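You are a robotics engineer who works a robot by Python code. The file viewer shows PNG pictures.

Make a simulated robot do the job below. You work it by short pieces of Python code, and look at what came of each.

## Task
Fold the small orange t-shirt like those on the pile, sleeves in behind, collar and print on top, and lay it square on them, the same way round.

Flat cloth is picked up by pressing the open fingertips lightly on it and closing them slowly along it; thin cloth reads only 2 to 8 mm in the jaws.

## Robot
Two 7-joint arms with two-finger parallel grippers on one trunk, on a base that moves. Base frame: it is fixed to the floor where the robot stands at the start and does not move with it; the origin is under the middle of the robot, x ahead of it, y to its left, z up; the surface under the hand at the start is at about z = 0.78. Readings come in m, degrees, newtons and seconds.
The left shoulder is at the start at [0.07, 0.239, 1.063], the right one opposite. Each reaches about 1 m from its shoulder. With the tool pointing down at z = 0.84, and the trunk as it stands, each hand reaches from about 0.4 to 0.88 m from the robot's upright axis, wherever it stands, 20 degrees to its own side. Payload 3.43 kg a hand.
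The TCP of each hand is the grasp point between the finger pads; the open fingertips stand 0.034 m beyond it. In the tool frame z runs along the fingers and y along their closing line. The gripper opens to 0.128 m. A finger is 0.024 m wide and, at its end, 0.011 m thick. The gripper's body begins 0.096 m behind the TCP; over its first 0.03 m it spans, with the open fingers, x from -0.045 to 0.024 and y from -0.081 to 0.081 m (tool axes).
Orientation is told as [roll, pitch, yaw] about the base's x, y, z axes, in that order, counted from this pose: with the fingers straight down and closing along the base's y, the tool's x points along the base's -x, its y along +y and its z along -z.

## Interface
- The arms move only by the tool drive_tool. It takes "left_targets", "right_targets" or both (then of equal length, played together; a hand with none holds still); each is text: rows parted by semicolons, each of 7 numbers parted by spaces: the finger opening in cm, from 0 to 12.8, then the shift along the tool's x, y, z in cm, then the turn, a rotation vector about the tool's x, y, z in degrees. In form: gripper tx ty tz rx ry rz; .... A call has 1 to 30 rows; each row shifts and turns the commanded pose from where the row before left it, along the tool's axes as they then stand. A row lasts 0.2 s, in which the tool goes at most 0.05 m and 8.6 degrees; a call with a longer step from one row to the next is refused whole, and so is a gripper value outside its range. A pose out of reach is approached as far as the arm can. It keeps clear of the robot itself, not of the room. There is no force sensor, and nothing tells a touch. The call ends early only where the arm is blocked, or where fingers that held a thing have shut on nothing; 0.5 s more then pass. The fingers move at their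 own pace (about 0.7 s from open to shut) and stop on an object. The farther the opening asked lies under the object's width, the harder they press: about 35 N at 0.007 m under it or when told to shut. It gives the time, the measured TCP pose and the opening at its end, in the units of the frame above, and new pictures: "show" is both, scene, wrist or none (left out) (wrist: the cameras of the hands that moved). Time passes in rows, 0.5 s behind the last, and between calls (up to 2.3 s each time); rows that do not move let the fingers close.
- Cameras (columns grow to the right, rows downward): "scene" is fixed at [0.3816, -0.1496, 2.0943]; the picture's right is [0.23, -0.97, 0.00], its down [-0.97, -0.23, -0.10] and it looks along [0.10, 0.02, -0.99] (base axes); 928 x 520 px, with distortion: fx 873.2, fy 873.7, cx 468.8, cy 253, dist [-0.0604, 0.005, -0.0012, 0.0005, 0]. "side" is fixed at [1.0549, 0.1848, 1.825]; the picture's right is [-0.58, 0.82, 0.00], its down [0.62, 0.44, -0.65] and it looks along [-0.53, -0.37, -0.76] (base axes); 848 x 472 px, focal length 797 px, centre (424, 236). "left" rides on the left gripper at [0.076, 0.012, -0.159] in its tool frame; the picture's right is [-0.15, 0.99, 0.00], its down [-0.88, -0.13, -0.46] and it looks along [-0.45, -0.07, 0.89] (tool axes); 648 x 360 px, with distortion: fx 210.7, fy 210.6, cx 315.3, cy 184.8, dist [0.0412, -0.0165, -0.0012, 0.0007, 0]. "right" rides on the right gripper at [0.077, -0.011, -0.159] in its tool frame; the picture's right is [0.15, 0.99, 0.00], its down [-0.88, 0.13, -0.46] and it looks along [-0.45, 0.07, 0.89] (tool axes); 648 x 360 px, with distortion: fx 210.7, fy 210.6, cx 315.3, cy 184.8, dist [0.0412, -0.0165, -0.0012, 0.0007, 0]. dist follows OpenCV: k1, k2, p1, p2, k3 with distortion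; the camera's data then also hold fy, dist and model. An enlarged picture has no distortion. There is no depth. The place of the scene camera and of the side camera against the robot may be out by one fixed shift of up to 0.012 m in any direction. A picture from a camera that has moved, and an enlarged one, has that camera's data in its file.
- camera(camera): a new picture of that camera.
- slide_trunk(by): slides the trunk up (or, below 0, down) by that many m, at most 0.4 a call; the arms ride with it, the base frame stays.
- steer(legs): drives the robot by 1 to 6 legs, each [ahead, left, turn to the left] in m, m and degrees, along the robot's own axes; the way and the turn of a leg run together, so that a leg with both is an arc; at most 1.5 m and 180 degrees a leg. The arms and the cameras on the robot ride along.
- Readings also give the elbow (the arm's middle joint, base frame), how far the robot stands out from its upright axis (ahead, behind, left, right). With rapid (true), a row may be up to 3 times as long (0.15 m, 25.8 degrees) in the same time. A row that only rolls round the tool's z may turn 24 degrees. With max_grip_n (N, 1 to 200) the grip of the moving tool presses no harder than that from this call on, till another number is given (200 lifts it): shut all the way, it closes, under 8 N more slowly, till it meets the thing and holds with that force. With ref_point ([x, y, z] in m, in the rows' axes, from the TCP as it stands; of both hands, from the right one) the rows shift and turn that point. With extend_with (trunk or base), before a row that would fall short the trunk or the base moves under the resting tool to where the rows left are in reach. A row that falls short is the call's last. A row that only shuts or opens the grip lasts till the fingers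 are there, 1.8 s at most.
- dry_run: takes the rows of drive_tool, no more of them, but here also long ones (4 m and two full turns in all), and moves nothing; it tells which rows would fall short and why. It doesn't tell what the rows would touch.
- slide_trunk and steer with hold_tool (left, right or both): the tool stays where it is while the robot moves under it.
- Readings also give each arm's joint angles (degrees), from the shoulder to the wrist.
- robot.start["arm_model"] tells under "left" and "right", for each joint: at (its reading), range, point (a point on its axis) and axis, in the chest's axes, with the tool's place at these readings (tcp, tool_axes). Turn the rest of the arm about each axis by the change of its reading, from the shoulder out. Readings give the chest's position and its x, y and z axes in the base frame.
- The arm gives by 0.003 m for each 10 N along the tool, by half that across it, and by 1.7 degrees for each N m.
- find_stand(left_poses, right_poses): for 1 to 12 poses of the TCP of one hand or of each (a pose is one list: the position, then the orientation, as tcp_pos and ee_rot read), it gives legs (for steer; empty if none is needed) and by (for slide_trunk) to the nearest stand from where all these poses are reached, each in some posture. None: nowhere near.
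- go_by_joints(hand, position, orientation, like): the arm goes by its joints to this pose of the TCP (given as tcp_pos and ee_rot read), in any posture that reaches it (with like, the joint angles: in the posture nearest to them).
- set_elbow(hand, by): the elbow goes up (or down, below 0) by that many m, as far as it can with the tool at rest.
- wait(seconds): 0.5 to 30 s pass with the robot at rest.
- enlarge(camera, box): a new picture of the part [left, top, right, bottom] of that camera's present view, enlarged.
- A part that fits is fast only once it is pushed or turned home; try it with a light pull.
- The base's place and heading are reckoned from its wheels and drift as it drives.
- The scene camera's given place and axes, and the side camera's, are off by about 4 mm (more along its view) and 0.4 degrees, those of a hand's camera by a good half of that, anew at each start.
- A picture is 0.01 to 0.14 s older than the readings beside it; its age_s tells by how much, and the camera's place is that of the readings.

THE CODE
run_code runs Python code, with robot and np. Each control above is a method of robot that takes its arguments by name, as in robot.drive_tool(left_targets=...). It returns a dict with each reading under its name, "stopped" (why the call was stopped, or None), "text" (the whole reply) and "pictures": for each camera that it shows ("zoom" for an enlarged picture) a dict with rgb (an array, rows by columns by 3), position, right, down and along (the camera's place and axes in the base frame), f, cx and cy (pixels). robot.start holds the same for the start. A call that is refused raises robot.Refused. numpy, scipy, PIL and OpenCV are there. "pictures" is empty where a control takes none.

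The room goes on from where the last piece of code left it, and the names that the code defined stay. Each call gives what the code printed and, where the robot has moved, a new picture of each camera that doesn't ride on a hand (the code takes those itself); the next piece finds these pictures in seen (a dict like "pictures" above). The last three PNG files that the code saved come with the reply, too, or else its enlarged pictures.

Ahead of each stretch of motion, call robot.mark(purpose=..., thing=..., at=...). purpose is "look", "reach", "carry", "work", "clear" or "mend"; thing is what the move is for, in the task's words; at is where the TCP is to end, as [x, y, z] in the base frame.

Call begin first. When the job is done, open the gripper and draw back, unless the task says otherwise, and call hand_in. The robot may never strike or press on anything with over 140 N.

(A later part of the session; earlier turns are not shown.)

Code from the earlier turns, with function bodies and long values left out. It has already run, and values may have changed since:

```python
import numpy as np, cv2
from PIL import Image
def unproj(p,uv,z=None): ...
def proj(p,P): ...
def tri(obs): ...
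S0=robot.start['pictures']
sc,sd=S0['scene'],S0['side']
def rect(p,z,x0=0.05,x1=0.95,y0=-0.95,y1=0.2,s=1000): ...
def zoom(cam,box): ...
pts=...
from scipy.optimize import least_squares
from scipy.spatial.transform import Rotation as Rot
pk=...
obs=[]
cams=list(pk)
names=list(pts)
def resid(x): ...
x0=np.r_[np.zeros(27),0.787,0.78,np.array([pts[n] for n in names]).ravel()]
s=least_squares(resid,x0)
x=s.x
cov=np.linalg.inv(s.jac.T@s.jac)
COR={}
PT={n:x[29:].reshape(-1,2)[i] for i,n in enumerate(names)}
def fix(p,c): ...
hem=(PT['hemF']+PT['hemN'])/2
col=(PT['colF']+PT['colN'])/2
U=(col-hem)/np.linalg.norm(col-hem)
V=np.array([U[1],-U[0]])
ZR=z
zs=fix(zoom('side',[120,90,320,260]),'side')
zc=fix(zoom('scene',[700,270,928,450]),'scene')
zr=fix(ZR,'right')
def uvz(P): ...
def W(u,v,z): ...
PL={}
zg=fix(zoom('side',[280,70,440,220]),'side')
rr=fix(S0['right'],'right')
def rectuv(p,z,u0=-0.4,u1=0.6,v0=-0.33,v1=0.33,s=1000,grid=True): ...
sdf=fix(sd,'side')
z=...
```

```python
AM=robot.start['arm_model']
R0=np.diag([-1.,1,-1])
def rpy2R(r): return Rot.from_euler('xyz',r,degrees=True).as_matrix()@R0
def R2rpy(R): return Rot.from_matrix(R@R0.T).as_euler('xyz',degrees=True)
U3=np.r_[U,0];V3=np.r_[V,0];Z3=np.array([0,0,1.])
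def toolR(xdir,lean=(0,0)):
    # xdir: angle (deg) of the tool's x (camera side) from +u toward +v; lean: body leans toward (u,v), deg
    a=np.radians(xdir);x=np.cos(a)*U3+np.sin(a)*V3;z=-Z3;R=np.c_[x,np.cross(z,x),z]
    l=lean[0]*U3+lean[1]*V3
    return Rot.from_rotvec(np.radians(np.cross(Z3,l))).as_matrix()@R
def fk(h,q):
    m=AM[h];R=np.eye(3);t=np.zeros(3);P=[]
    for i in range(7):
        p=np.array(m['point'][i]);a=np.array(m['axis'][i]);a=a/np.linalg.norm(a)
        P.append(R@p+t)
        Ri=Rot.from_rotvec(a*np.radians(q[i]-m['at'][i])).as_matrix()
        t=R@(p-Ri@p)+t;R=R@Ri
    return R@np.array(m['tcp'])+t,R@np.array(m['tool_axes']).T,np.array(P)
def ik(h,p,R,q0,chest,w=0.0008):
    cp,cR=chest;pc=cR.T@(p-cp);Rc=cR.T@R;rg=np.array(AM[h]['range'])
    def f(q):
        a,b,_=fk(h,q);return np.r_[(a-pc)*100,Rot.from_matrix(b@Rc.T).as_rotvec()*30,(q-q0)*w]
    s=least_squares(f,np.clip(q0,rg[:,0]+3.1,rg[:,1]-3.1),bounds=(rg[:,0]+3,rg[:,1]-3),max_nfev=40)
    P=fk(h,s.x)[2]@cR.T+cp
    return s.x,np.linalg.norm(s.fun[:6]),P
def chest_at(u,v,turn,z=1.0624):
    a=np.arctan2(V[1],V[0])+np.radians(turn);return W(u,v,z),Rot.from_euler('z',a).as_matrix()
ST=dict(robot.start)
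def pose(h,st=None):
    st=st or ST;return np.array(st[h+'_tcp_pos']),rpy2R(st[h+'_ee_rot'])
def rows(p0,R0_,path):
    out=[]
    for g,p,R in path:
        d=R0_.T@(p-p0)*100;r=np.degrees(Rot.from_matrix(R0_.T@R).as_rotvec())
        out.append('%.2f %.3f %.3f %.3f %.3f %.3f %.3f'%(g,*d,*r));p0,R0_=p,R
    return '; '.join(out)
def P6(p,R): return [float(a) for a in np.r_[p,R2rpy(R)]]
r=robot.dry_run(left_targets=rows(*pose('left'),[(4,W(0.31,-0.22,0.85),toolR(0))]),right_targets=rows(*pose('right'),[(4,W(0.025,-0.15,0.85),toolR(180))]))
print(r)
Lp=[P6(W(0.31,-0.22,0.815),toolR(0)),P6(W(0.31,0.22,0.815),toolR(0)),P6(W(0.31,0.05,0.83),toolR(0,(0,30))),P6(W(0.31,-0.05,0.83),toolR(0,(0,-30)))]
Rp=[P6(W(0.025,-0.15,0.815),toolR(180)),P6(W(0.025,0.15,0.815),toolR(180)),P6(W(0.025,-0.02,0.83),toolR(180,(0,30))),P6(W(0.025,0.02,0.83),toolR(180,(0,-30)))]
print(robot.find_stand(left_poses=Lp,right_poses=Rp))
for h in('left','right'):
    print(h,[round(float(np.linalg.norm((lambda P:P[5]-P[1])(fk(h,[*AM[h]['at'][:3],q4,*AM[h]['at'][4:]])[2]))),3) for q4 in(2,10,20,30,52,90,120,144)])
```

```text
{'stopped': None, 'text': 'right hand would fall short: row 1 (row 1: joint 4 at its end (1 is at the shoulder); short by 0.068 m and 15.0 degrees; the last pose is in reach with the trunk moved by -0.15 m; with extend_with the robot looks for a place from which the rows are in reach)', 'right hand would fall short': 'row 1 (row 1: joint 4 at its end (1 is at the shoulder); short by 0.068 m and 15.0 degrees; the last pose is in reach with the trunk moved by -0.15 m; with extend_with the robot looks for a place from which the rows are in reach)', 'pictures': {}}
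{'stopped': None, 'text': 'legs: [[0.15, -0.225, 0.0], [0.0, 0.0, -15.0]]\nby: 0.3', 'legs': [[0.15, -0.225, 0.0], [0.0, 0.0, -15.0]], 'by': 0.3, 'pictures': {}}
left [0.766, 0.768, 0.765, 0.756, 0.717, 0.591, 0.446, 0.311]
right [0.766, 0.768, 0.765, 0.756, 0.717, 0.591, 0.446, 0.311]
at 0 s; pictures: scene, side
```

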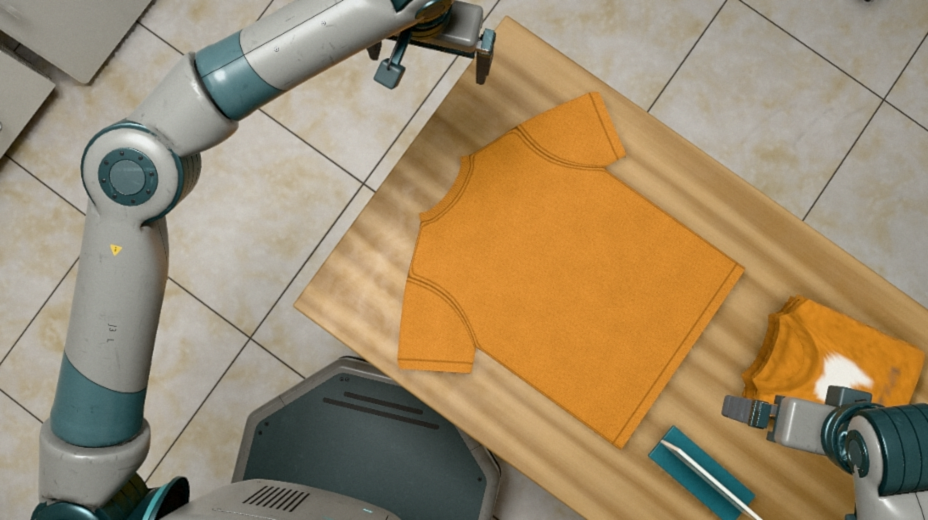

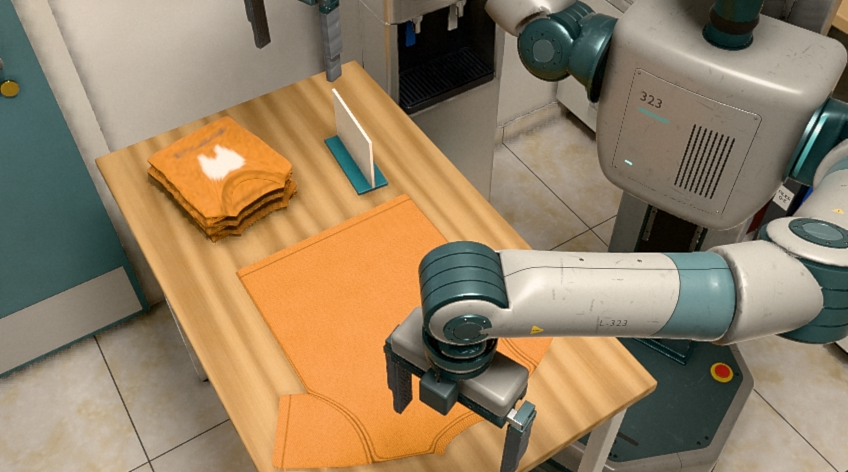

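```python
from scipy.spatial.transform import Slerp
def interp(a,b,n):
    sl=Slerp([0,1],Rot.from_matrix([a[1],b[1]]))
    return [(a[0]+(b[0]-a[0])*t,sl(t).as_matrix()) for t in np.linspace(0,1,n+1)[1:]]
def simulate(h,keys,q0,chest,n=6,start=None,verbose=True):
    q=np.array(q0,float);a,b,_=fk(h,q);cur=(chest[1]@a+chest[0],chest[1]@b)
    for k in keys:
        worst=0
        for p,R in interp(cur,k,n):
            q,e,P=ik(h,p,R,q,chest);worst=max(worst,e)
        cur=k
        if verbose: print(h[0],uvz(k[0]).round(2),'q',q.round(0),'err %.2f'%worst,'elb',uvz(P[3]).round(2),'sw %.2f'%np.linalg.norm(P[5]-P[1]))
    return q
Lk=[(W(0.31,-0.21,0.815),toolR(0)),(W(0.31,-0.087,0.92),toolR(0,(0,15))),(W(0.31,0.04,0.825),toolR(0,(0,35))),(W(0.31,0.21,0.815),toolR(0)),(W(0.31,-0.04,0.83),toolR(0,(0,-35)))]
Rk=[(W(0.025,-0.14,0.815),toolR(180)),(W(0.025,-0.087,0.86),toolR(180,(0,15))),(W(0.025,-0.02,0.825),toolR(180,(0,35))),(W(0.025,0.14,0.815),toolR(180)),(W(0.025,0.02,0.83),toolR(180,(0,-35)))]
for st in [(0.268,-0.57,0,1.0624),(0.268,-0.56,0,1.18),(0.24,-0.56,0,1.25)]:
    print(st);ch=chest_at(*st)
    simulate('left',Lk,AM['left']['at'],ch);simulate('right',Rk,AM['right']['at'],ch)
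```

```text
(0.268, -0.57, 0, 1.0624)
l [ 0.31 -0.21  0.82] q [  98.   19. -100.  136.   90.  -80.   27.] err 0.00 elb [ 0.62 -0.09  1.11] sw 0.36
l [ 0.31 -0.09  0.92] q [101.  22. -91. 105. 116. -92.  -7.] err 0.00 elb [ 0.64 -0.1   1.14] sw 0.52
l [0.31 0.04 0.82] q [  88.    8.  -95.   55.  118. -108.  -39.] err 0.00 elb [ 0.54 -0.07  1.05] sw 0.71
l [0.31 0.21 0.82] q [  92.    2. -100.   40.   99.  -85.  -52.] err 0.00 elb [ 0.49 -0.07  1.07] sw 0.74
l [ 0.31 -0.04  0.83] q [  98.   20. -106.  131.   55.  -89.   25.] err 0.00 elb [ 0.63 -0.09  1.11] sw 0.39
r [ 0.03 -0.14  0.82] q [-50. 141.  34. 135.  95. -49. -11.] err 0.00 elb [-0.22 -0.22  1.27] sw 0.36
r [ 0.02 -0.09  0.86] q [-54. 143.  42. 114. 124. -67. -37.] err 0.00 elb [-0.21 -0.2   1.25] sw 0.48
r [ 0.03 -0.02  0.82] q [-63. 144.  43.  95. 135. -80. -53.] err 5.87 elb [-0.2  -0.17  1.21] sw 0.57
r [0.03 0.14 0.82] q [-63. 144.  46.  92. 113. -57. -48.] err 6.45 elb [-0.2  -0.17  1.21] sw 0.58
r [0.03 0.02 0.83] q [-63. 135.  47. 130.  50. -59.   9.] err 3.86 elb [-0.25 -0.21  1.19] sw 0.39
(0.268, -0.56, 0, 1.18)
l [ 0.31 -0.21  0.82] q [  87.   17. -113.  134.   71.  -75.   30.] err 0.00 elb [ 0.6  -0.08  1.15] sw 0.37
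l [ 0.31 -0.09  0.92] q [  94.   22. -101.  108.  106.  -81.   -7.] err 0.00 elb [ 0.64 -0.08  1.21] sw 0.51
l [0.31 0.04 0.82] q [  81.    6. -102.   52.  116.  -99.  -45.] err 0.00 elb [ 0.52 -0.07  1.11] sw 0.72
l [0.31 0.21 0.82] q [  84.    1. -106.   39.   99.  -76.  -52.] err 0.00 elb [ 0.49 -0.07  1.13] sw 0.74
l [ 0.31 -0.04  0.83] q [  86.   18. -115.  127.   39.  -87.   29.] err 0.00 elb [ 0.61 -0.08  1.14] sw 0.41
r [ 0.03 -0.14  0.82] q [-63. 144.  27. 133.  73. -41.   2.] err 1.57 elb [-0.21 -0.16  1.32] sw 0.37
r [ 0.02 -0.09  0.86] q [-63. 144.  35. 116. 113. -53. -34.] err 1.45 elb [-0.21 -0.16  1.32] sw 0.47
r [ 0.03 -0.02  0.82] q [-63. 144.  31. 103. 133. -62. -56.] err 10.69 elb [-0.21 -0.16  1.32] sw 0.53
r [0.03 0.14 0.82] q [-63. 144.  33.  99. 109. -39. -45.] err 11.14 elb [-0.21 -0.16  1.32] sw 0.55
r [0.03 0.02 0.83] q [-63. 144.  25. 128.  27. -45.  33.] err 8.90 elb [-0.21 -0.16  1.32] sw 0.40
(0.24, -0.56, 0, 1.25)
l [ 0.31 -0.21  0.82] q [  81.   20. -120.  131.   61.  -71.   28.] err 0.00 elb [ 0.6  -0.09  1.17] sw 0.39
l [ 0.31 -0.09  0.92] q [  91.   24. -108.  108.  101.  -75.  -10.] err 0.00 elb [ 0.63 -0.09  1.25] sw 0.51
l [0.31 0.04 0.82] q [  76.    6. -106.   47.  115.  -95.  -51.] err 0.00 elb [ 0.5  -0.08  1.14] sw 0.73
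l [0.31 0.21 0.82] q [  79.    1. -109.   34.  100.  -70.  -57.] err 0.00 elb [ 0.46 -0.07  1.16] sw 0.75
l [ 0.31 -0.04  0.83] q [  79.   21. -120.  124.   29.  -84.   28.] err 0.00 elb [ 0.61 -0.09  1.16] sw 0.43
r [ 0.03 -0.14  0.82] q [-63. 144.  21. 133.  67. -32.   5.] err 8.17 elb [-0.24 -0.17  1.39] sw 0.38
r [ 0.02 -0.09  0.86] q [-63. 144.  29. 120. 108. -42. -31.] err 7.75 elb [-0.24 -0.16  1.39] sw 0.45
r [ 0.03 -0.02  0.82] q [-63. 144.  27. 108. 131. -51. -54.] err 15.86 elb [-0.24 -0.16  1.39] sw 0.51
r [0.03 0.14 0.82] q [-63. 144.  29. 104. 104. -31. -39.] err 16.53 elb [-0.24 -0.16  1.39] sw 0.53
r [0.03 0.02 0.83] q [-63. 144.  21. 127.  22. -38.  36.] err 14.59 elb [-0.24 -0.17  1.39] sw 0.41
at 0 s; pictures: none, as the robot has not moved
```

```python
zq=fix(zoom('side',[330,0,640,260]),'side');o=uvz(zq['position'])
def ray_uvz(p,uv):
    d=unproj(p,uv)[0];return np.array([d[:2]@U,d[:2]@V,d[2]])
for uf in(-0.37,-0.34,-0.31,-0.28):
    a=ray_uvz(zq,(250,45));b=ray_uvz(zq,(455,100));c=ray_uvz(zq,(200,60))
    A=o+a*(uf-o[0])/a[0];B=o+b*(uf-o[0])/b[0];C=o+c*(A[1]-o[1])/c[1]
    print(uf,A.round(2),B.round(2),C.round(2))
ch0=(np.array(ST['chest position']),np.array(ST['chest axes']).T)
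ch=chest_at(0.268,-0.56,0,1.18)
qR=simulate('right',Rk,[90,20,-110,130,70,-75,0],ch)
Image.fromarray(zoom('side',[350,0,520,100])['rgb']).save('a.png')
```

```text
-0.37 [-0.37 -0.35  0.85] [-0.37 -0.66  0.65] [-0.5  -0.35  0.75]
-0.34 [-0.34 -0.34  0.88] [-0.34 -0.63  0.68] [-0.46 -0.34  0.78]
-0.31 [-0.31 -0.32  0.9 ] [-0.31 -0.61  0.71] [-0.43 -0.32  0.81]
-0.28 [-0.28 -0.3   0.92] [-0.28 -0.58  0.74] [-0.4  -0.3   0.83]
r [ 0.03 -0.14  0.82] q [  90.   51. -116.  133.   72.  -71.   -6.] err 0.00 elb [-0.29 -0.2   1.17] sw 0.38
r [ 0.02 -0.09  0.86] q [  94.   46. -112.  114.  100.  -78.  -26.] err 0.00 elb [-0.26 -0.18  1.2 ] sw 0.48
r [ 0.03 -0.02  0.82] q [  86.   33. -111.   80.  116.  -93.  -48.] err 0.00 elb [-0.18 -0.12  1.15] sw 0.63
r [0.03 0.14 0.82] q [  89.   32. -110.   76.   94.  -70.  -47.] err 0.00 elb [-0.17 -0.11  1.16] sw 0.65
r [0.03 0.02 0.83] q [  84.   51. -111.  127.   34.  -69.    3.] err 0.00 elb [-0.28 -0.2   1.14] sw 0.41
at 0 s; pictures: a.png
```

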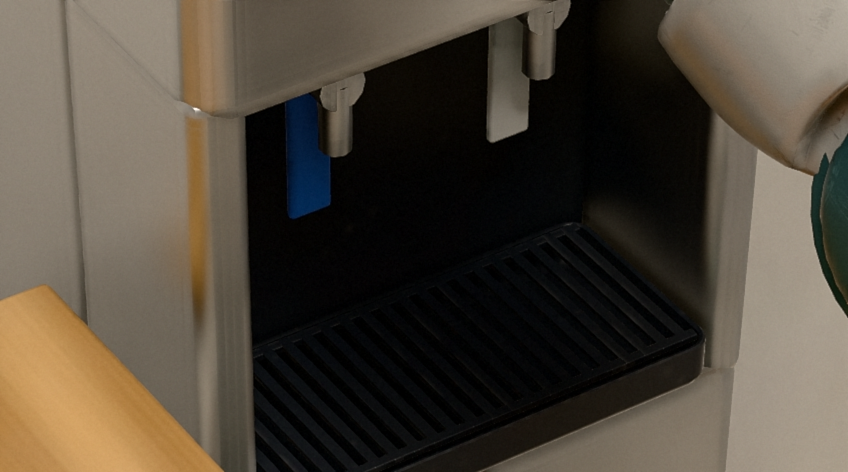

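```python
def clear_cooler(P):
    pts_=[P[1]+(P[3]-P[1])*t for t in np.linspace(0,1,8)]+[P[3]+(P[5]-P[3])*t for t in np.linspace(0,1,6)]
    best=9
    for X in pts_:
        u,v,z=uvz(X)
        d1=np.linalg.norm([max(u+0.30,0),max(v+0.32,-0.66-v,0),max(z-1.12,0)])
        d2=np.hypot(max(np.hypot(u+0.48,v+0.49)-0.14,0),max(z-1.5,0))
        best=min(best,d1,d2)
    return best-0.07
ch1=(ch0[0]+[0,0,0.12],ch0[1]);ch2=chest_at(0.268,-0.55,0,1.1824)
pg,Rg=W(0.03,-0.12,0.96),toolR(180)
qg,e,P=ik('right',pg,Rg,np.array([92,46,-108,125,90,-80,-15.]),ch2);print(qg.round(0),e,uvz(P[3]).round(2),clear_cooler(P))
a,b,_=fk('right',qg);pj,Rj=ch1[1]@a+ch1[0],ch1[1]@b;print(pj,R2rpy(Rj))
q0=np.array(AM['right']['at'])
for t in np.linspace(0,1,11):
    a,b,P=fk('right',q0+(qg-q0)*t);P=P@ch1[1].T+ch1[0];print(round(t,1),'tcp',uvz(ch1[1]@a+ch1[0]).round(2),'toolz',(ch1[1]@b)[:,2].round(2),'elb',uvz(P[3]).round(2),'clr %.3f'%clear_cooler(P))
```

```text
[ 102.   53. -102.  135.   93.  -83.  -10.] 2.5460546825937006e-05 [-0.29 -0.21  1.24] 0.07067263969161036
[ 0.43286782 -0.23971217  0.95806188] [ 0.19481954 -0.11460238 90.00554752]
0.0 tcp [-0.07 -0.03  1.24] toolz [ 0. -0. -1.] elb [-0.27 -0.3   1.41] clr 0.075
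0.1 tcp [-0.09 -0.03  1.19] toolz [ 0.01  0.08 -1.  ] elb [-0.3  -0.3   1.36] clr 0.050
0.2 tcp [-0.09 -0.03  1.13] toolz [ 0.01  0.16 -0.99] elb [-0.32 -0.29  1.3 ] clr 0.044
0.3 tcp [-0.07 -0.03  1.08] toolz [ 0.    0.23 -0.97] elb [-0.33 -0.27  1.25] clr 0.056
0.4 tcp [-0.03 -0.03  1.04] toolz [-0.01  0.28 -0.96] elb [-0.32 -0.24  1.21] clr 0.036
0.5 tcp [ 0.02 -0.03  1.01] toolz [-0.04  0.3  -0.95] elb [-0.3  -0.21  1.18] clr 0.043
0.6 tcp [ 0.07 -0.04  0.99] toolz [-0.06  0.3  -0.95] elb [-0.28 -0.17  1.16] clr 0.075
0.7 tcp [ 0.12 -0.05  0.97] toolz [-0.07  0.26 -0.96] elb [-0.24 -0.13  1.16] clr 0.118
0.8 tcp [ 0.16 -0.06  0.96] toolz [-0.07  0.2  -0.98] elb [-0.21 -0.09  1.17] clr 0.159
0.9 tcp [ 0.19 -0.07  0.96] toolz [-0.05  0.11 -0.99] elb [-0.16 -0.06  1.19] clr 0.199
1.0 tcp [ 0.21 -0.08  0.96] toolz [-0.  0. -1.] elb [-0.12 -0.04  1.23] clr 0.232
at 0 s; pictures: none, as the robot has not moved
```

```python
def upd(r,show=True):
    ST.update({k:v for k,v in r.items() if k not in('pictures','text')})
    if show:
        print('stopped:',r['stopped'],'t',r.get('clock'))
        for h in('left','right'):
            print(h,'uvz',uvz(ST[h+'_tcp_pos']).round(4),'rot',ST[h+'_ee_rot'],'w',ST[h+'_width'],'q',ST[h+'_joint angles'],'elb',uvz(ST[h+'_elbow']).round(2))
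    return r
ch1=(ch0[0]+[0,0,0.14],ch0[1]);ch2=chest_at(0.268,-0.55,0,1.2024)
pg,Rg=W(0.03,-0.09,0.97),toolR(180)
qg,e,P=ik('right',pg,Rg,np.array([96,44,-108,125,90,-80,-15.]),ch2);print(qg.round(0),clear_cooler(P))
a,b,_=fk('right',qg);pj,Rj=ch1[1]@a+ch1[0],ch1[1]@b
robot.mark(purpose='reach',thing='small orange t-shirt, near hem corner and near sleeve',at=[float(x) for x in W(0.022,-0.144,0.815)])
upd(robot.slide_trunk(by=0.14))
r=upd(robot.go_by_joints(hand='right',position=[float(x) for x in pj],orientation=[0,0,90],like=[float(x) for x in qg]));print(r['text'])
```

```text
[ 102.   52. -105.  130.   92.  -81.  -13.] 0.09313185721847053
stopped: None t 2.3
left uvz [0.5249 0.0924 1.1793] rot [0.1, 0.1, 0.1] w 0.1281 q [112.2, 2.1, -98.3, 52.2, 112.0, -97.8, 50.0] elb [ 0.65 -0.22  1.36]
right uvz [-0.0736 -0.0257  1.2591] rot [0.2, 0.1, 0.0] w 0.1281 q [13.5, 121.3, 6.3, 108.5, 126.0, -98.4, 19.2] elb [-0.27 -0.3   1.43]
stopped: None t 7.7
left uvz [0.5247 0.0922 1.18  ] rot [0.1, 0.1, 0.1] w 0.1281 q [112.5, 2.1, -98.8, 52.4, 112.5, -97.6, 50.2] elb [ 0.65 -0.22  1.36]
right uvz [ 0.2216 -0.0506  0.9676] rot [-0.2, 0.1, 89.9] w 0.1281 q [102.4, 51.8, -104.9, 130.7, 92.1, -81.2, -12.1] elb [-0.11 -0.03  1.26]
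clock: 7.7
left_tcp_pos: [0.7103, -0.0138, 1.18]
left_ee_rot: [0.1, 0.1, 0.1]
left_width: 0.1281
left_joint angles: [112.5, 2.1, -98.8, 52.4, 112.5, -97.6, 50.2]
left_elbow: [0.468, 0.223, 1.362]
right_tcp_pos: [0.4632, -0.2401, 0.9676]
right_ee_rot: [-0.2, 0.1, 89.9]
right_width: 0.1281
right_joint angles: [102.4, 51.8, -104.9, 130.7, 92.1, -81.2, -12.1]
right_elbow: [0.355, -0.557, 1.257]
trunk travel left (down, up): [-0.683, 0.257]
robot x, y, heading: [0.0013, -0.0008, 0.1]
stands out: [0.77, 0.3, 0.3, 0.63]
chest position: [0.0053, -0.0016, 1.2023]
chest axes: [[1.0, 0.0001, -0.0044], [-0.0001, 1.0, 0.0014], [0.0044, -0.0014, 1.0]]
at 8 s; pictures: scene, side
```

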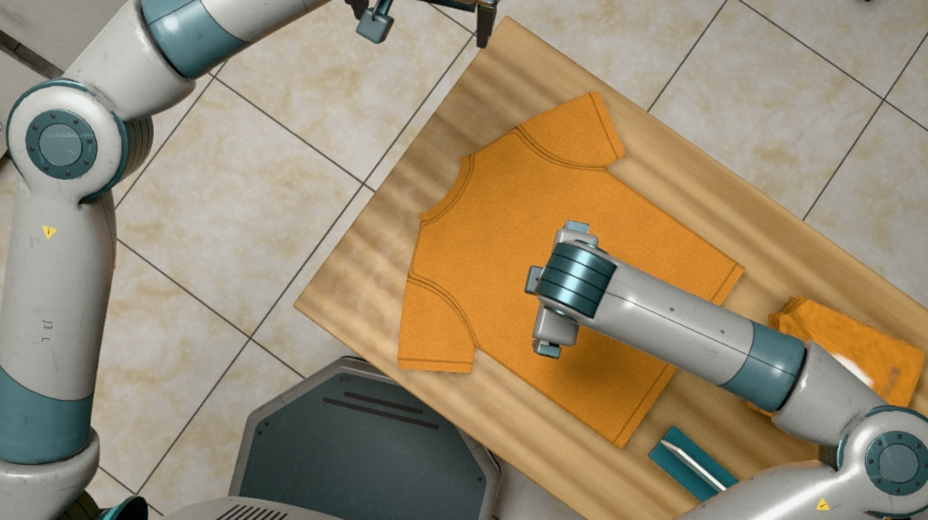

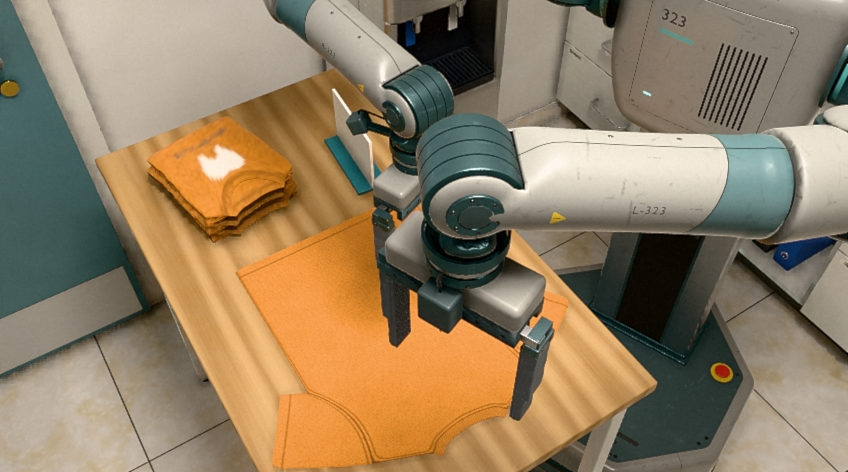

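```python
r=upd(robot.steer(legs=[[0.02,-0.002,-22.4]]));print(ST['robot x, y, heading'],ST['stands out'])
cl=robot.camera(camera='left')['pictures']['left'];cr=robot.camera(camera='right')['pictures']['right']
Image.fromarray(np.vstack([rectuv(c,0.785,-0.15,0.55,-0.3,0.3,1000) for c in(cl,cr)])).save('a.png')
```

```text
stopped: None t 9.8
left uvz [0.2389 0.1592 1.1802] rot [0.2, 0.1, -23.5] w 0.1281 q [112.5, 2.1, -98.8, 52.5, 112.5, -97.6, 50.2] elb [ 0.48 -0.08  1.36]
right uvz [ 0.0188 -0.0927  0.9676] rot [-0.1, 0.0, 66.3] w 0.1281 q [102.4, 51.8, -104.9, 130.8, 92.1, -81.2, -12.0] elb [-0.29 -0.21  1.26]
[0.019, -0.006, -23.6] [0.76, 0.3, 0.3, 0.64]
at 10 s; pictures: scene, side, a.png
```

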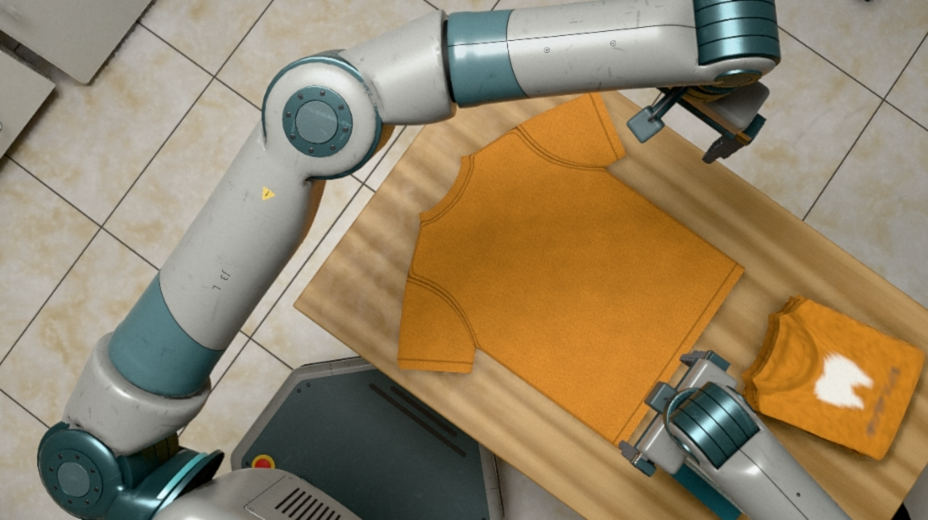

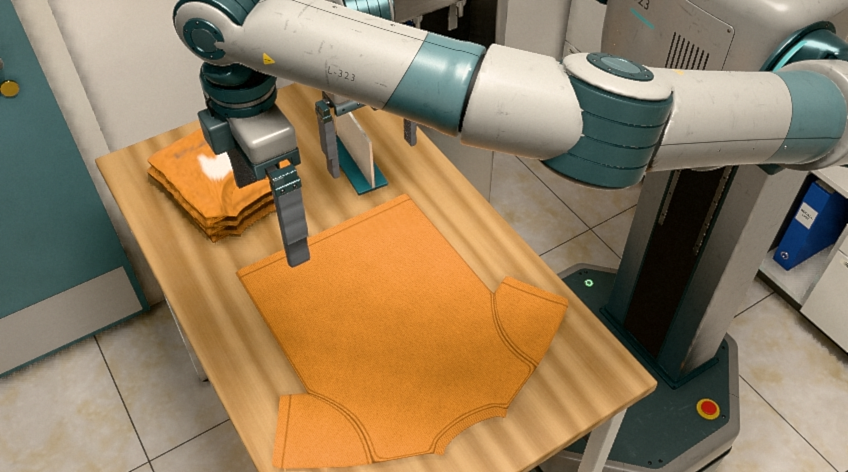

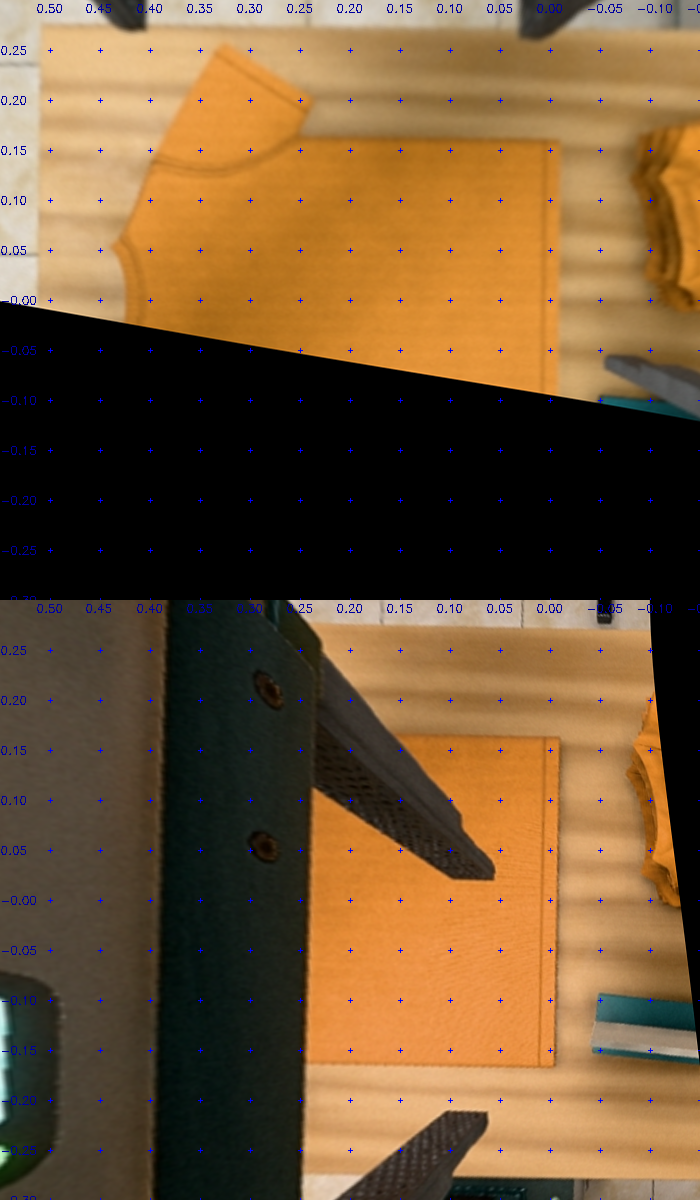

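```python
hem0,U0,V0=hem.copy(),U.copy(),V.copy()
REF={n:np.array([(PT[n]-hem0)@U0,(PT[n]-hem0)@V0]) for n in PT}
def refit(true_uv,seen_uv):
    global hem,U,V,U3,V3
    A=np.array(true_uv,float);B=np.array([hem+a*U+b*V for a,b in seen_uv])
    def f(x):
        u=np.array([np.cos(x[2]),np.sin(x[2])]);v=np.array([u[1],-u[0]]);return (x[:2]+A[:,:1]*u+A[:,1:]*v-B).ravel()
    s=least_squares(f,np.r_[hem,np.arctan2(U[1],U[0])]);x=s.x
    hem=x[:2];U=np.array([np.cos(x[2]),np.sin(x[2])]);V=np.array([U[1],-U[0]]);U3=np.r_[U,0];V3=np.r_[V,0]
    print('frame',hem.round(4),'turn %.2f'%np.degrees(x[2]-np.arctan2(U0[1],U0[0])),'res',s.fun.round(4))
def fx(p,c):
    if c not in('scene','side'): return p
    q=fix(p,c);Rz=Rot.from_euler('z',np.arctan2(U[1],U[0])-np.arctan2(U0[1],U0[0]))
    q['position']=Rz.apply(q['position']-np.r_[hem0,0])+np.r_[hem,0]
    for k in('right','down','along'): q[k]=Rz.apply(q[k])
    return q
refit([REF[n] for n in('hemF','slFhi','slFlo','colF','hemF','hemN')],[(-0.010,0.158),(0.326,0.256),(0.237,0.199),(0.438,0.054),(-0.010,0.164),(-0.005,-0.166)])
CMD={h:pose(h) for h in('left','right')}
def ease(t): return t*t*(3-2*t)
def seg(a,b,n,e=True):
    # a,b: (grip cm,p,R)
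    sl=Slerp([0,1],Rot.from_matrix([a[2],b[2]]));out=[]
    for t in np.linspace(0,1,n+1)[1:]:
        s=(0.4*t+0.6*ease(t)) if e else t
        out.append((a[0]+(b[0]-a[0])*s,a[1]+(b[1]-a[1])*s,sl(s).as_matrix()))
    return out
GR={'left':12.8,'right':12.8}
def cur(h): return (GR[h],*CMD[h])
def args(L,R):
    kw={}
    if L: kw['left_targets']=rows(*CMD['left'],L)
    if R: kw['right_targets']=rows(*CMD['right'],R)
    return kw
def dry(L=None,R=None):
    t=robot.dry_run(**args(L,R))['text'];print('dry:',t);return t
def move(L=None,R=None,**kw):
    r=robot.drive_tool(**args(L,R),**kw);upd(r)
    for h,P in(('left',L),('right',R)):
        if P:
            CMD[h]=P[-1][1:];GR[h]=P[-1][0]
            d=np.array(ST[h+'_tcp_pos'])-CMD[h][0]
            print(h,'meas-cmd mm (u,v,z)',(np.array([d@U3,d@V3,d[2]])*1000).round(1),'deg %.2f'%np.degrees(Rot.from_matrix(pose(h)[1]@CMD[h][1].T).magnitude()))
    return r
L=seg(cur('left'),(3.6,W(0.32,-0.226,0.87),toolR(0)),17)
R=seg(cur('right'),(3.4,W(0.022,-0.144,0.87),toolR(180)),17)
dry(L,R)
```

```text
frame [ 0.4187 -0.4707] turn -0.45 res [ 0.0037 -0.0008  0.0017 -0.0007  0.0011 -0.0017  0.0002  0.0028 -0.0018
  0.0015 -0.0049 -0.0011]
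dry: every row is in reach
at 10 s; pictures: scene, side
```

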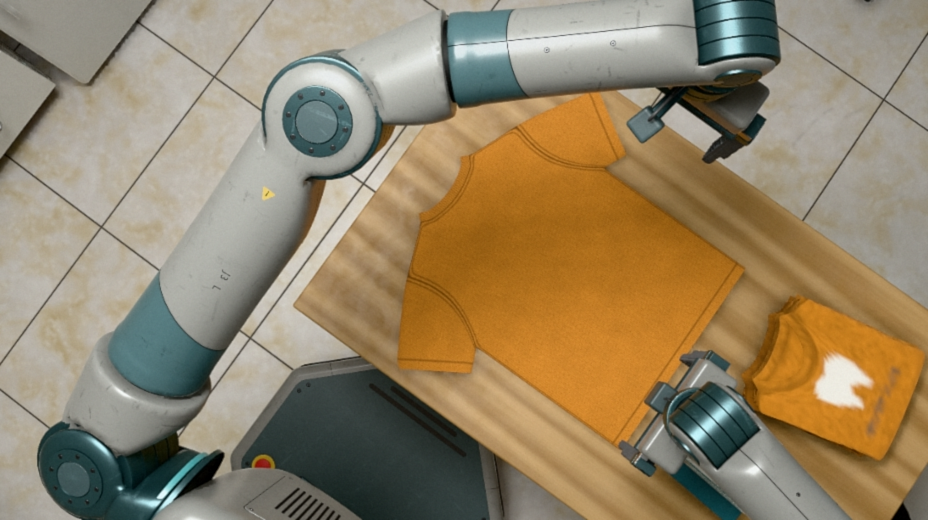

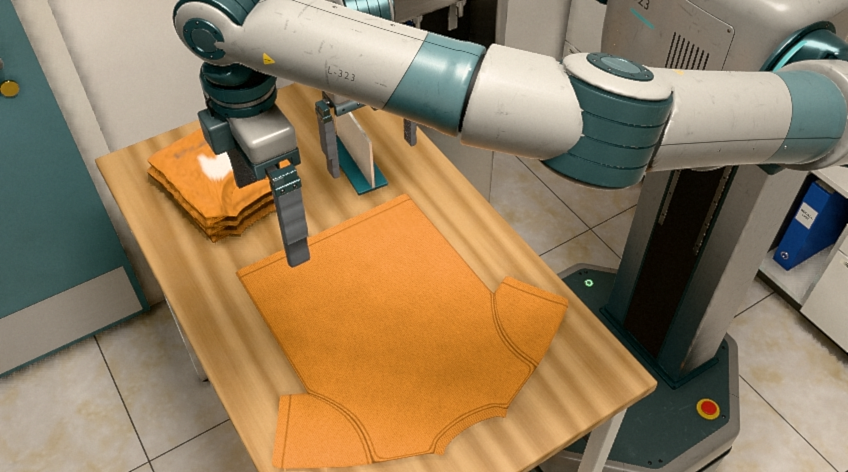

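```python
r=move(L,R,show='wrist')
def tips(h,w=None):
    p,R=pose(h);w=ST[h+'_width'] if w is None else w
    return [[p+R@np.array([x,s*y,0.034]) for x,y in((-0.012,w/2),(0.012,w/2),(0.012,w/2+0.011),(-0.012,w/2+0.011))] for s in(1,-1)]
def draw_tips(im,h,u1,v1,s):
    for f in tips(h):
        q=np.array([[(u1-uvz(P)[0])*s,(v1-uvz(P)[1])*s] for P in f]).round().astype(np.int32);cv2.polylines(im,[q],True,(0,255,0),1)
    return im
def handview(h,z=0.785,half=0.11,s=3000):
    c=robot.camera(camera=h)['pictures'][h];u,v,_=uvz(ST[h+'_tcp_pos'])
    px=proj(c,[W(u,v,z)])[0]
    zc=zoom(h,[max(0,px[0]-160),max(0,px[1]-100),min(648,px[0]+160),min(360,px[1]+80)])
    return draw_tips(rectuv(zc,z,u-half,u+half,v-half,v+half,s),h,u+half,v+half,s)[:int(2*half*s)-1,:int(2*half*s)-1]
Image.fromarray(np.hstack([handview('left'),handview('right')])).save('a.png')
```

```text
stopped: None t 14.1
left uvz [ 0.3203 -0.2267  0.87  ] rot [0.1, -0.1, -112.9] w 0.0361 q [90.5, 16.1, -111.5, 141.9, 72.8, -76.7, 38.4] elb [ 0.6  -0.05  1.19]
right uvz [ 0.022  -0.144   0.8694] rot [0.1, -0.1, 67.4] w 0.0338 q [90.8, 53.8, -110.7, 137.7, 75.1, -76.3, -5.4] elb [-0.3  -0.21  1.2 ]
left meas-cmd mm (u,v,z) [ 0.3 -0.7  0. ] deg 0.21
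right meas-cmd mm (u,v,z) [-0.  -0.  -0.6] deg 0.21
at 14 s; pictures: scene, side, a.png
```

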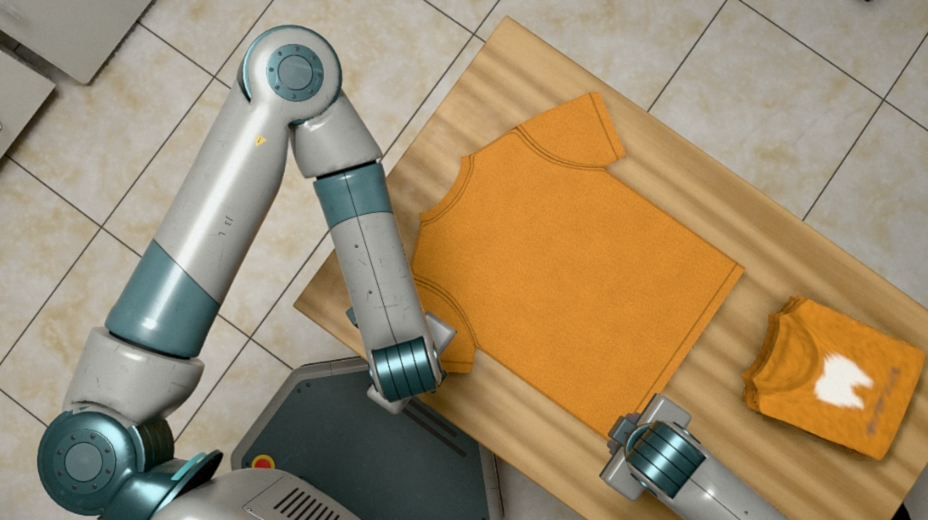

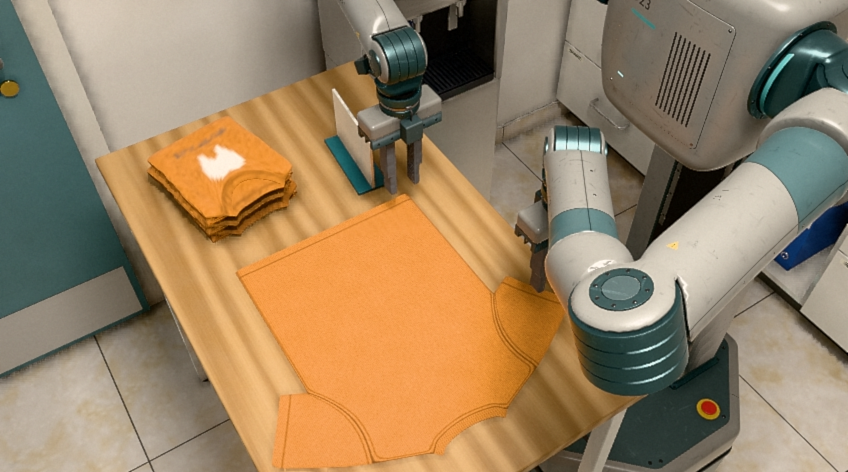

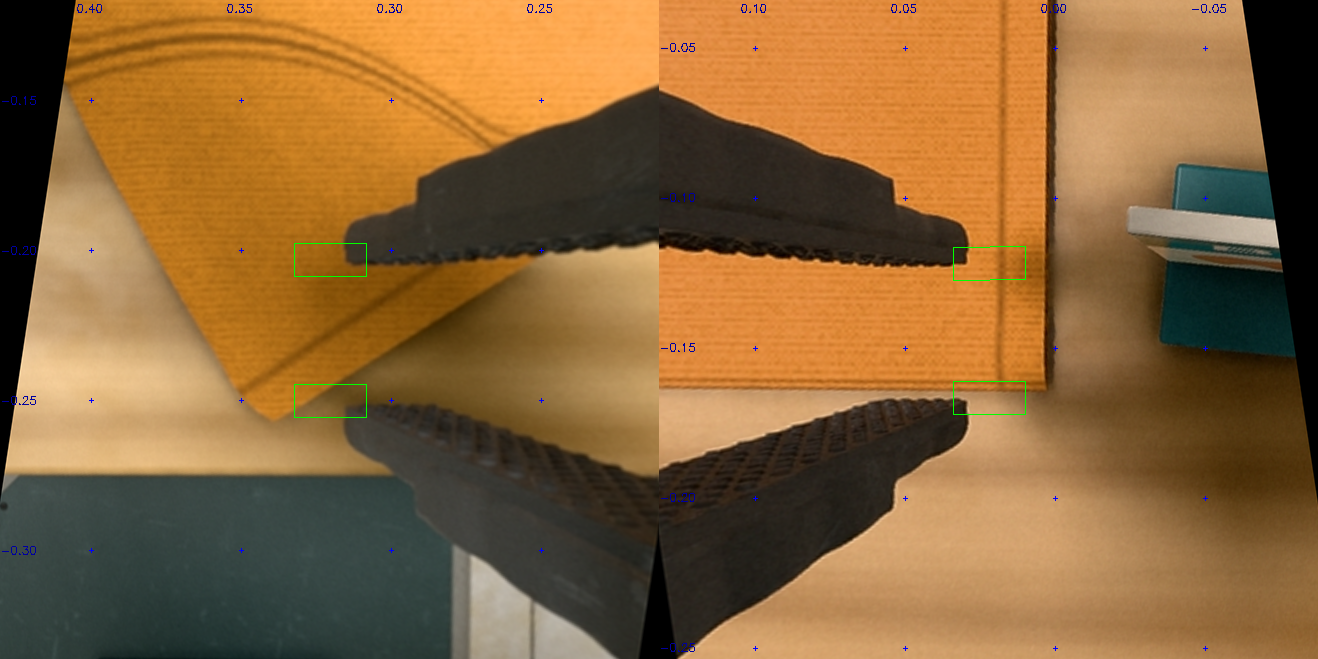

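```python
refit([REF['slNhi'],REF['hemN']],[(0.3395,-0.257),(0.002,-0.164)])
def land(h,g,p,R,n=4):
    a=cur(h);mid=(g,p+[0,0,0.012],R)
    return seg(a,mid,n)+seg(mid,(g,p,R),3,False)
L=land('left',3.6,W(0.3235,-0.225,0.814),toolR(0));R=land('right',3.4,W(0.022,-0.143,0.814),toolR(180))
r=move(L,R)
def raw(h,box=(180,90,460,250)): return zoom(h,box)['rgb']
Image.fromarray(np.hstack([raw('left'),raw('right')])).save('a.png')
```

```text
frame [ 0.4212 -0.4698] turn -0.79 res [-0.     -0.0002  0.      0.0002]
stopped: None t 16.1
left uvz [ 0.3243 -0.2265  0.8165] rot [0.2, -0.2, -112.9] w 0.0357 q [85.4, 17.1, -117.2, 138.6, 64.5, -75.1, 36.7] elb [ 0.6  -0.06  1.15]
right uvz [ 0.0226 -0.1426  0.8163] rot [0.0, -0.1, 66.9] w 0.0338 q [85.4, 51.7, -114.0, 134.0, 67.9, -72.6, -4.2] elb [-0.29 -0.2   1.17]
left meas-cmd mm (u,v,z) [ 0.8 -1.5  2.5] deg 0.35
right meas-cmd mm (u,v,z) [0.6 0.4 2.3] deg 0.10
at 16 s; pictures: scene, side, a.png
```

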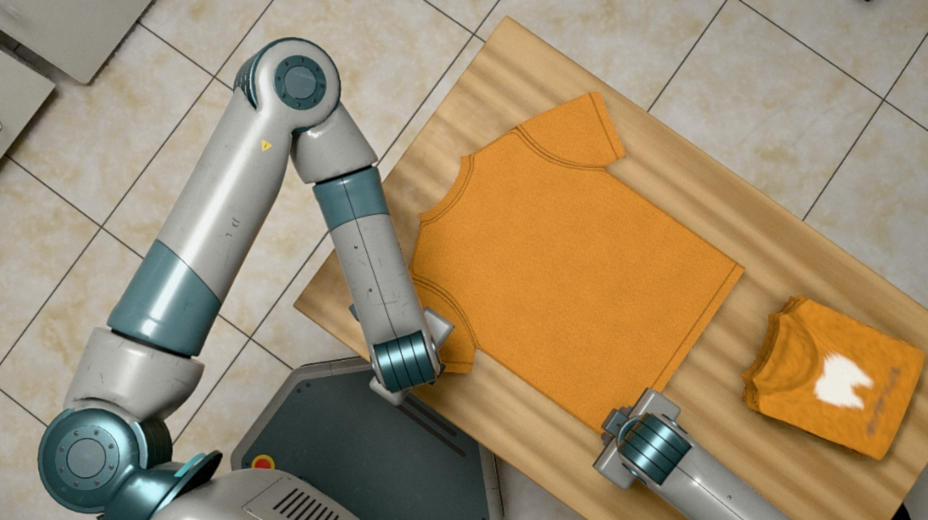

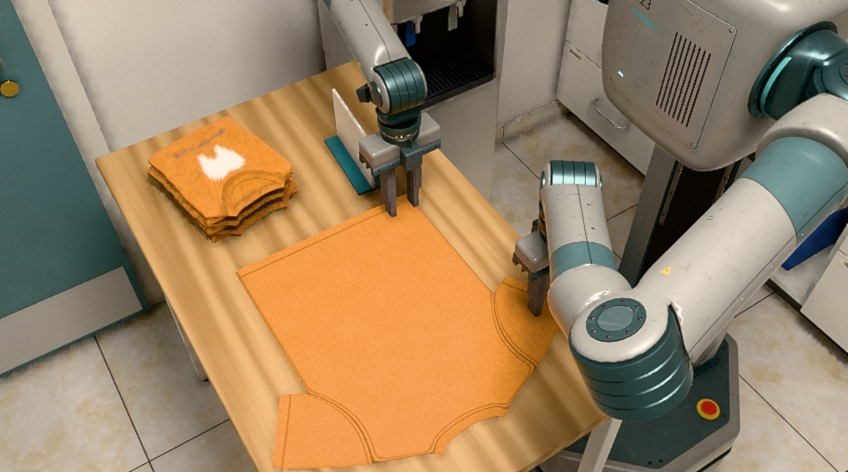

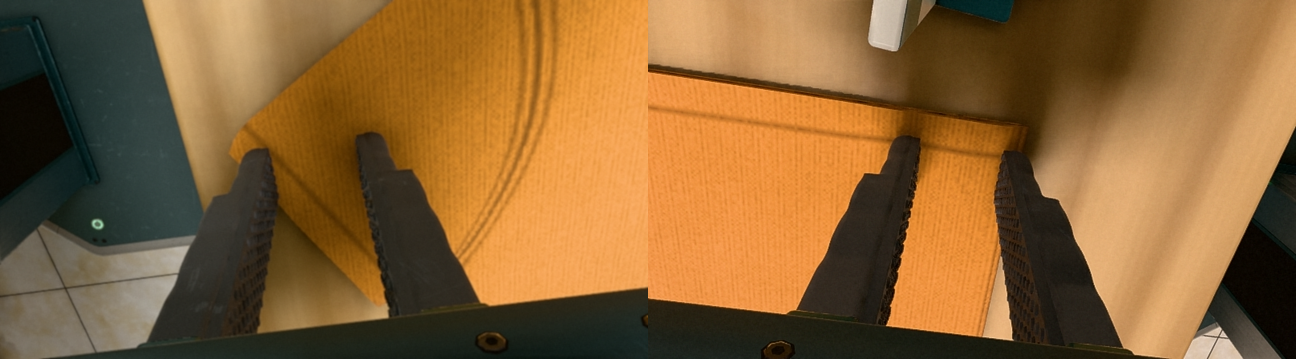

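```python
def pinch(h,inward,n=7,wend=0.6):
    g0,p,R=cur(h);out=[]
    for g in np.linspace(g0,1.0,n)[1:]: out.append((g,p+inward*(g0-g)/200,R))
    out.append((0,p+inward*(g0-wend)/200,R));out+=[out[-1]]*2
    return out
robot.mark(purpose='work',thing='small orange t-shirt: pinch the near side and fold it in',at=[float(x) for x in W(0.022,-0.045,0.825)])
r=move(pinch('left',V3),pinch('right',V3))
Image.fromarray(np.hstack([raw('left'),raw('right')])).save('a.png')
Image.fromarray(zoom('side',[340,150,600,340])['rgb']).save('b.png')
```

```text
stopped: None t 18.2
left uvz [ 0.3244 -0.2125  0.8166] rot [-0.3, 0.0, -113.2] w 0.0042 q [86.2, 18.0, -116.9, 136.4, 66.6, -73.7, 33.0] elb [ 0.61 -0.06  1.16]
right uvz [ 0.0229 -0.1298  0.8163] rot [0.0, -0.1, 67.0] w 0.0038 q [85.7, 51.2, -113.5, 131.7, 69.3, -72.1, -6.3] elb [-0.29 -0.2   1.17]
left meas-cmd mm (u,v,z) [ 0.9 -2.5  2.6] deg 0.32
right meas-cmd mm (u,v,z) [ 0.9 -0.8  2.3] deg 0.14
at 18 s; pictures: scene, side, a.png, b.png
```

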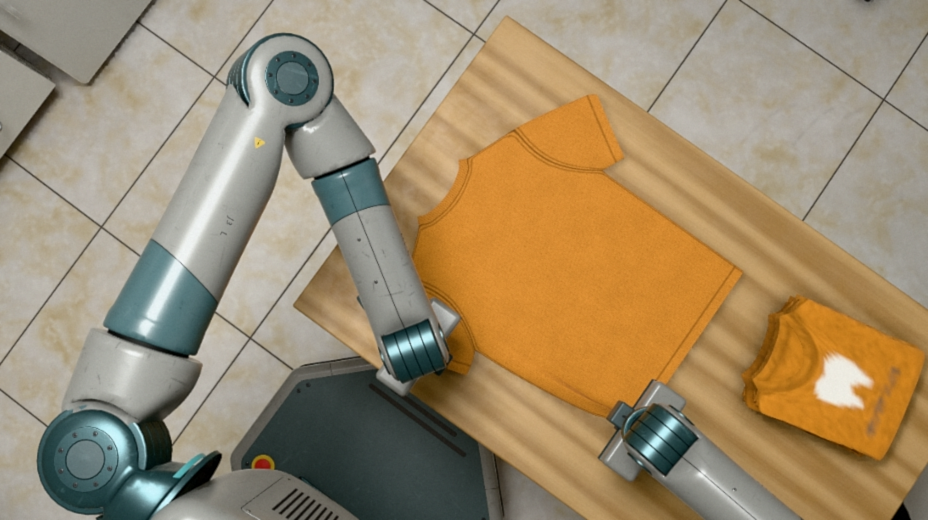

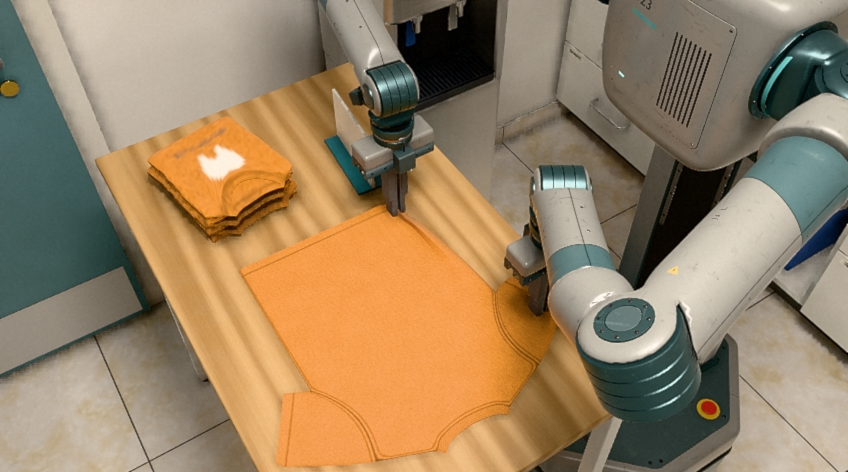

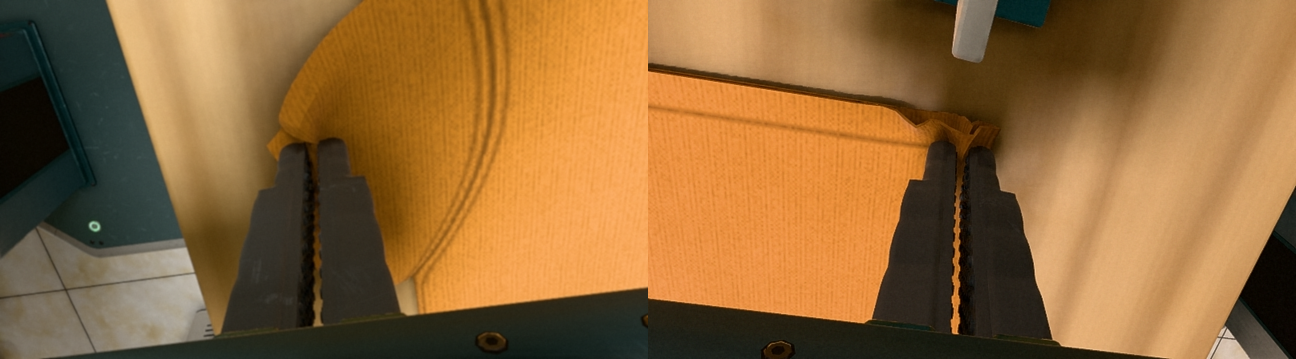

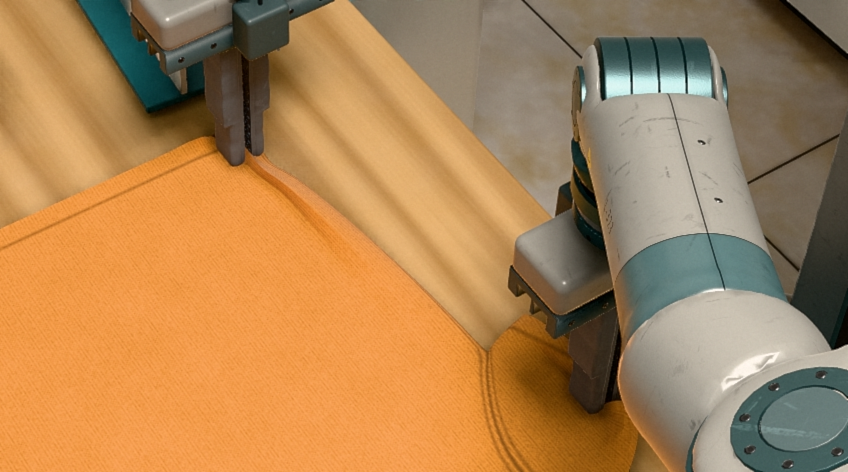

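```python
def top(z=0.785,u0=-0.1,u1=0.52,v0=-0.3,v1=0.3,s=1600,cam='scene'):
    c=fx(S0[cam],cam);px=proj(c,[W(u,v,z) for u in(u0,u1) for v in(v0,v1)]);H,Wd=S0[cam]['rgb'].shape[:2]
    zc=fx(zoom(cam,[max(0,px[:,0].min()),max(0,px[:,1].min()),min(Wd,px[:,0].max()),min(H,px[:,1].max())]),cam)
    return rectuv(zc,z,u0,u1,v0,v1,s)
Image.fromarray(top()).save('a.png')
def tipose(g,u,v,z,R): return (g,W(u,v,z)-R[:,2]*0.034,R)
def arc(h,xd,vf,vend,hgt,lean,n,zend=0.796,du=0):
    g,p,R=cur(h);u0,v0,z0=uvz(p+R[:,2]*0.034);sg=np.sign(vend-v0);out=[]
    for t in np.linspace(0,1,n+1)[1:]:
        s=0.5*t+0.5*ease(t);th=np.pi*s;c=(1-np.cos(th))/2*0.6+0.4*s
        out.append(tipose(0,u0+du*s,v0+(vend-v0)*c,z0+(zend-z0)*min(1,s*4)+hgt*np.sin(th),toolR(xd,(0,sg*lean*ease(min(1,max(0,(s-0.05)/0.85)))))))
    return out
L=arc('left',0,-0.093,0.016,0.078,40,20);R=arc('right',180,-0.093,-0.062,0.018,40,20)
for a,b in zip(L,R): print(uvz(a[1]+a[2][:,2]*0.034).round(3),uvz(b[1]+b[2][:,2]*0.034).round(3))
dry(L,R)
```

```text
[ 0.324 -0.207  0.789] [ 0.022 -0.128  0.783]
[ 0.324 -0.203  0.8  ] [ 0.022 -0.127  0.788]
[ 0.324 -0.197  0.812] [ 0.022 -0.125  0.793]
[ 0.324 -0.189  0.826] [ 0.022 -0.123  0.798]
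[ 0.324 -0.178  0.839] [ 0.022 -0.12   0.804]
[ 0.324 -0.166  0.853] [ 0.022 -0.116  0.809]
[ 0.324 -0.151  0.861] [ 0.022 -0.111  0.811]
[ 0.324 -0.134  0.868] [ 0.022 -0.106  0.813]
[ 0.324 -0.116  0.873] [ 0.022 -0.101  0.814]
[ 0.324 -0.097  0.874] [ 0.022 -0.096  0.814]
[ 0.324 -0.078  0.873] [ 0.022 -0.09   0.814]
[ 0.324 -0.06   0.868] [ 0.022 -0.085  0.813]
[ 0.324 -0.043  0.861] [ 0.022 -0.08   0.811]
[ 0.324 -0.028  0.853] [ 0.022 -0.075  0.809]
[ 0.324 -0.016  0.842] [ 0.022 -0.071  0.807]
[ 0.324 -0.005  0.832] [ 0.022 -0.068  0.804]
[0.324 0.003 0.821] [ 0.022 -0.066  0.802]
[0.324 0.009 0.812] [ 0.022 -0.064  0.8  ]
[0.324 0.013 0.803] [ 0.022 -0.063  0.798]
[0.324 0.016 0.796] [ 0.022 -0.062  0.796]
dry: every row is in reach
at 18 s; pictures: scene, side, a.png
```

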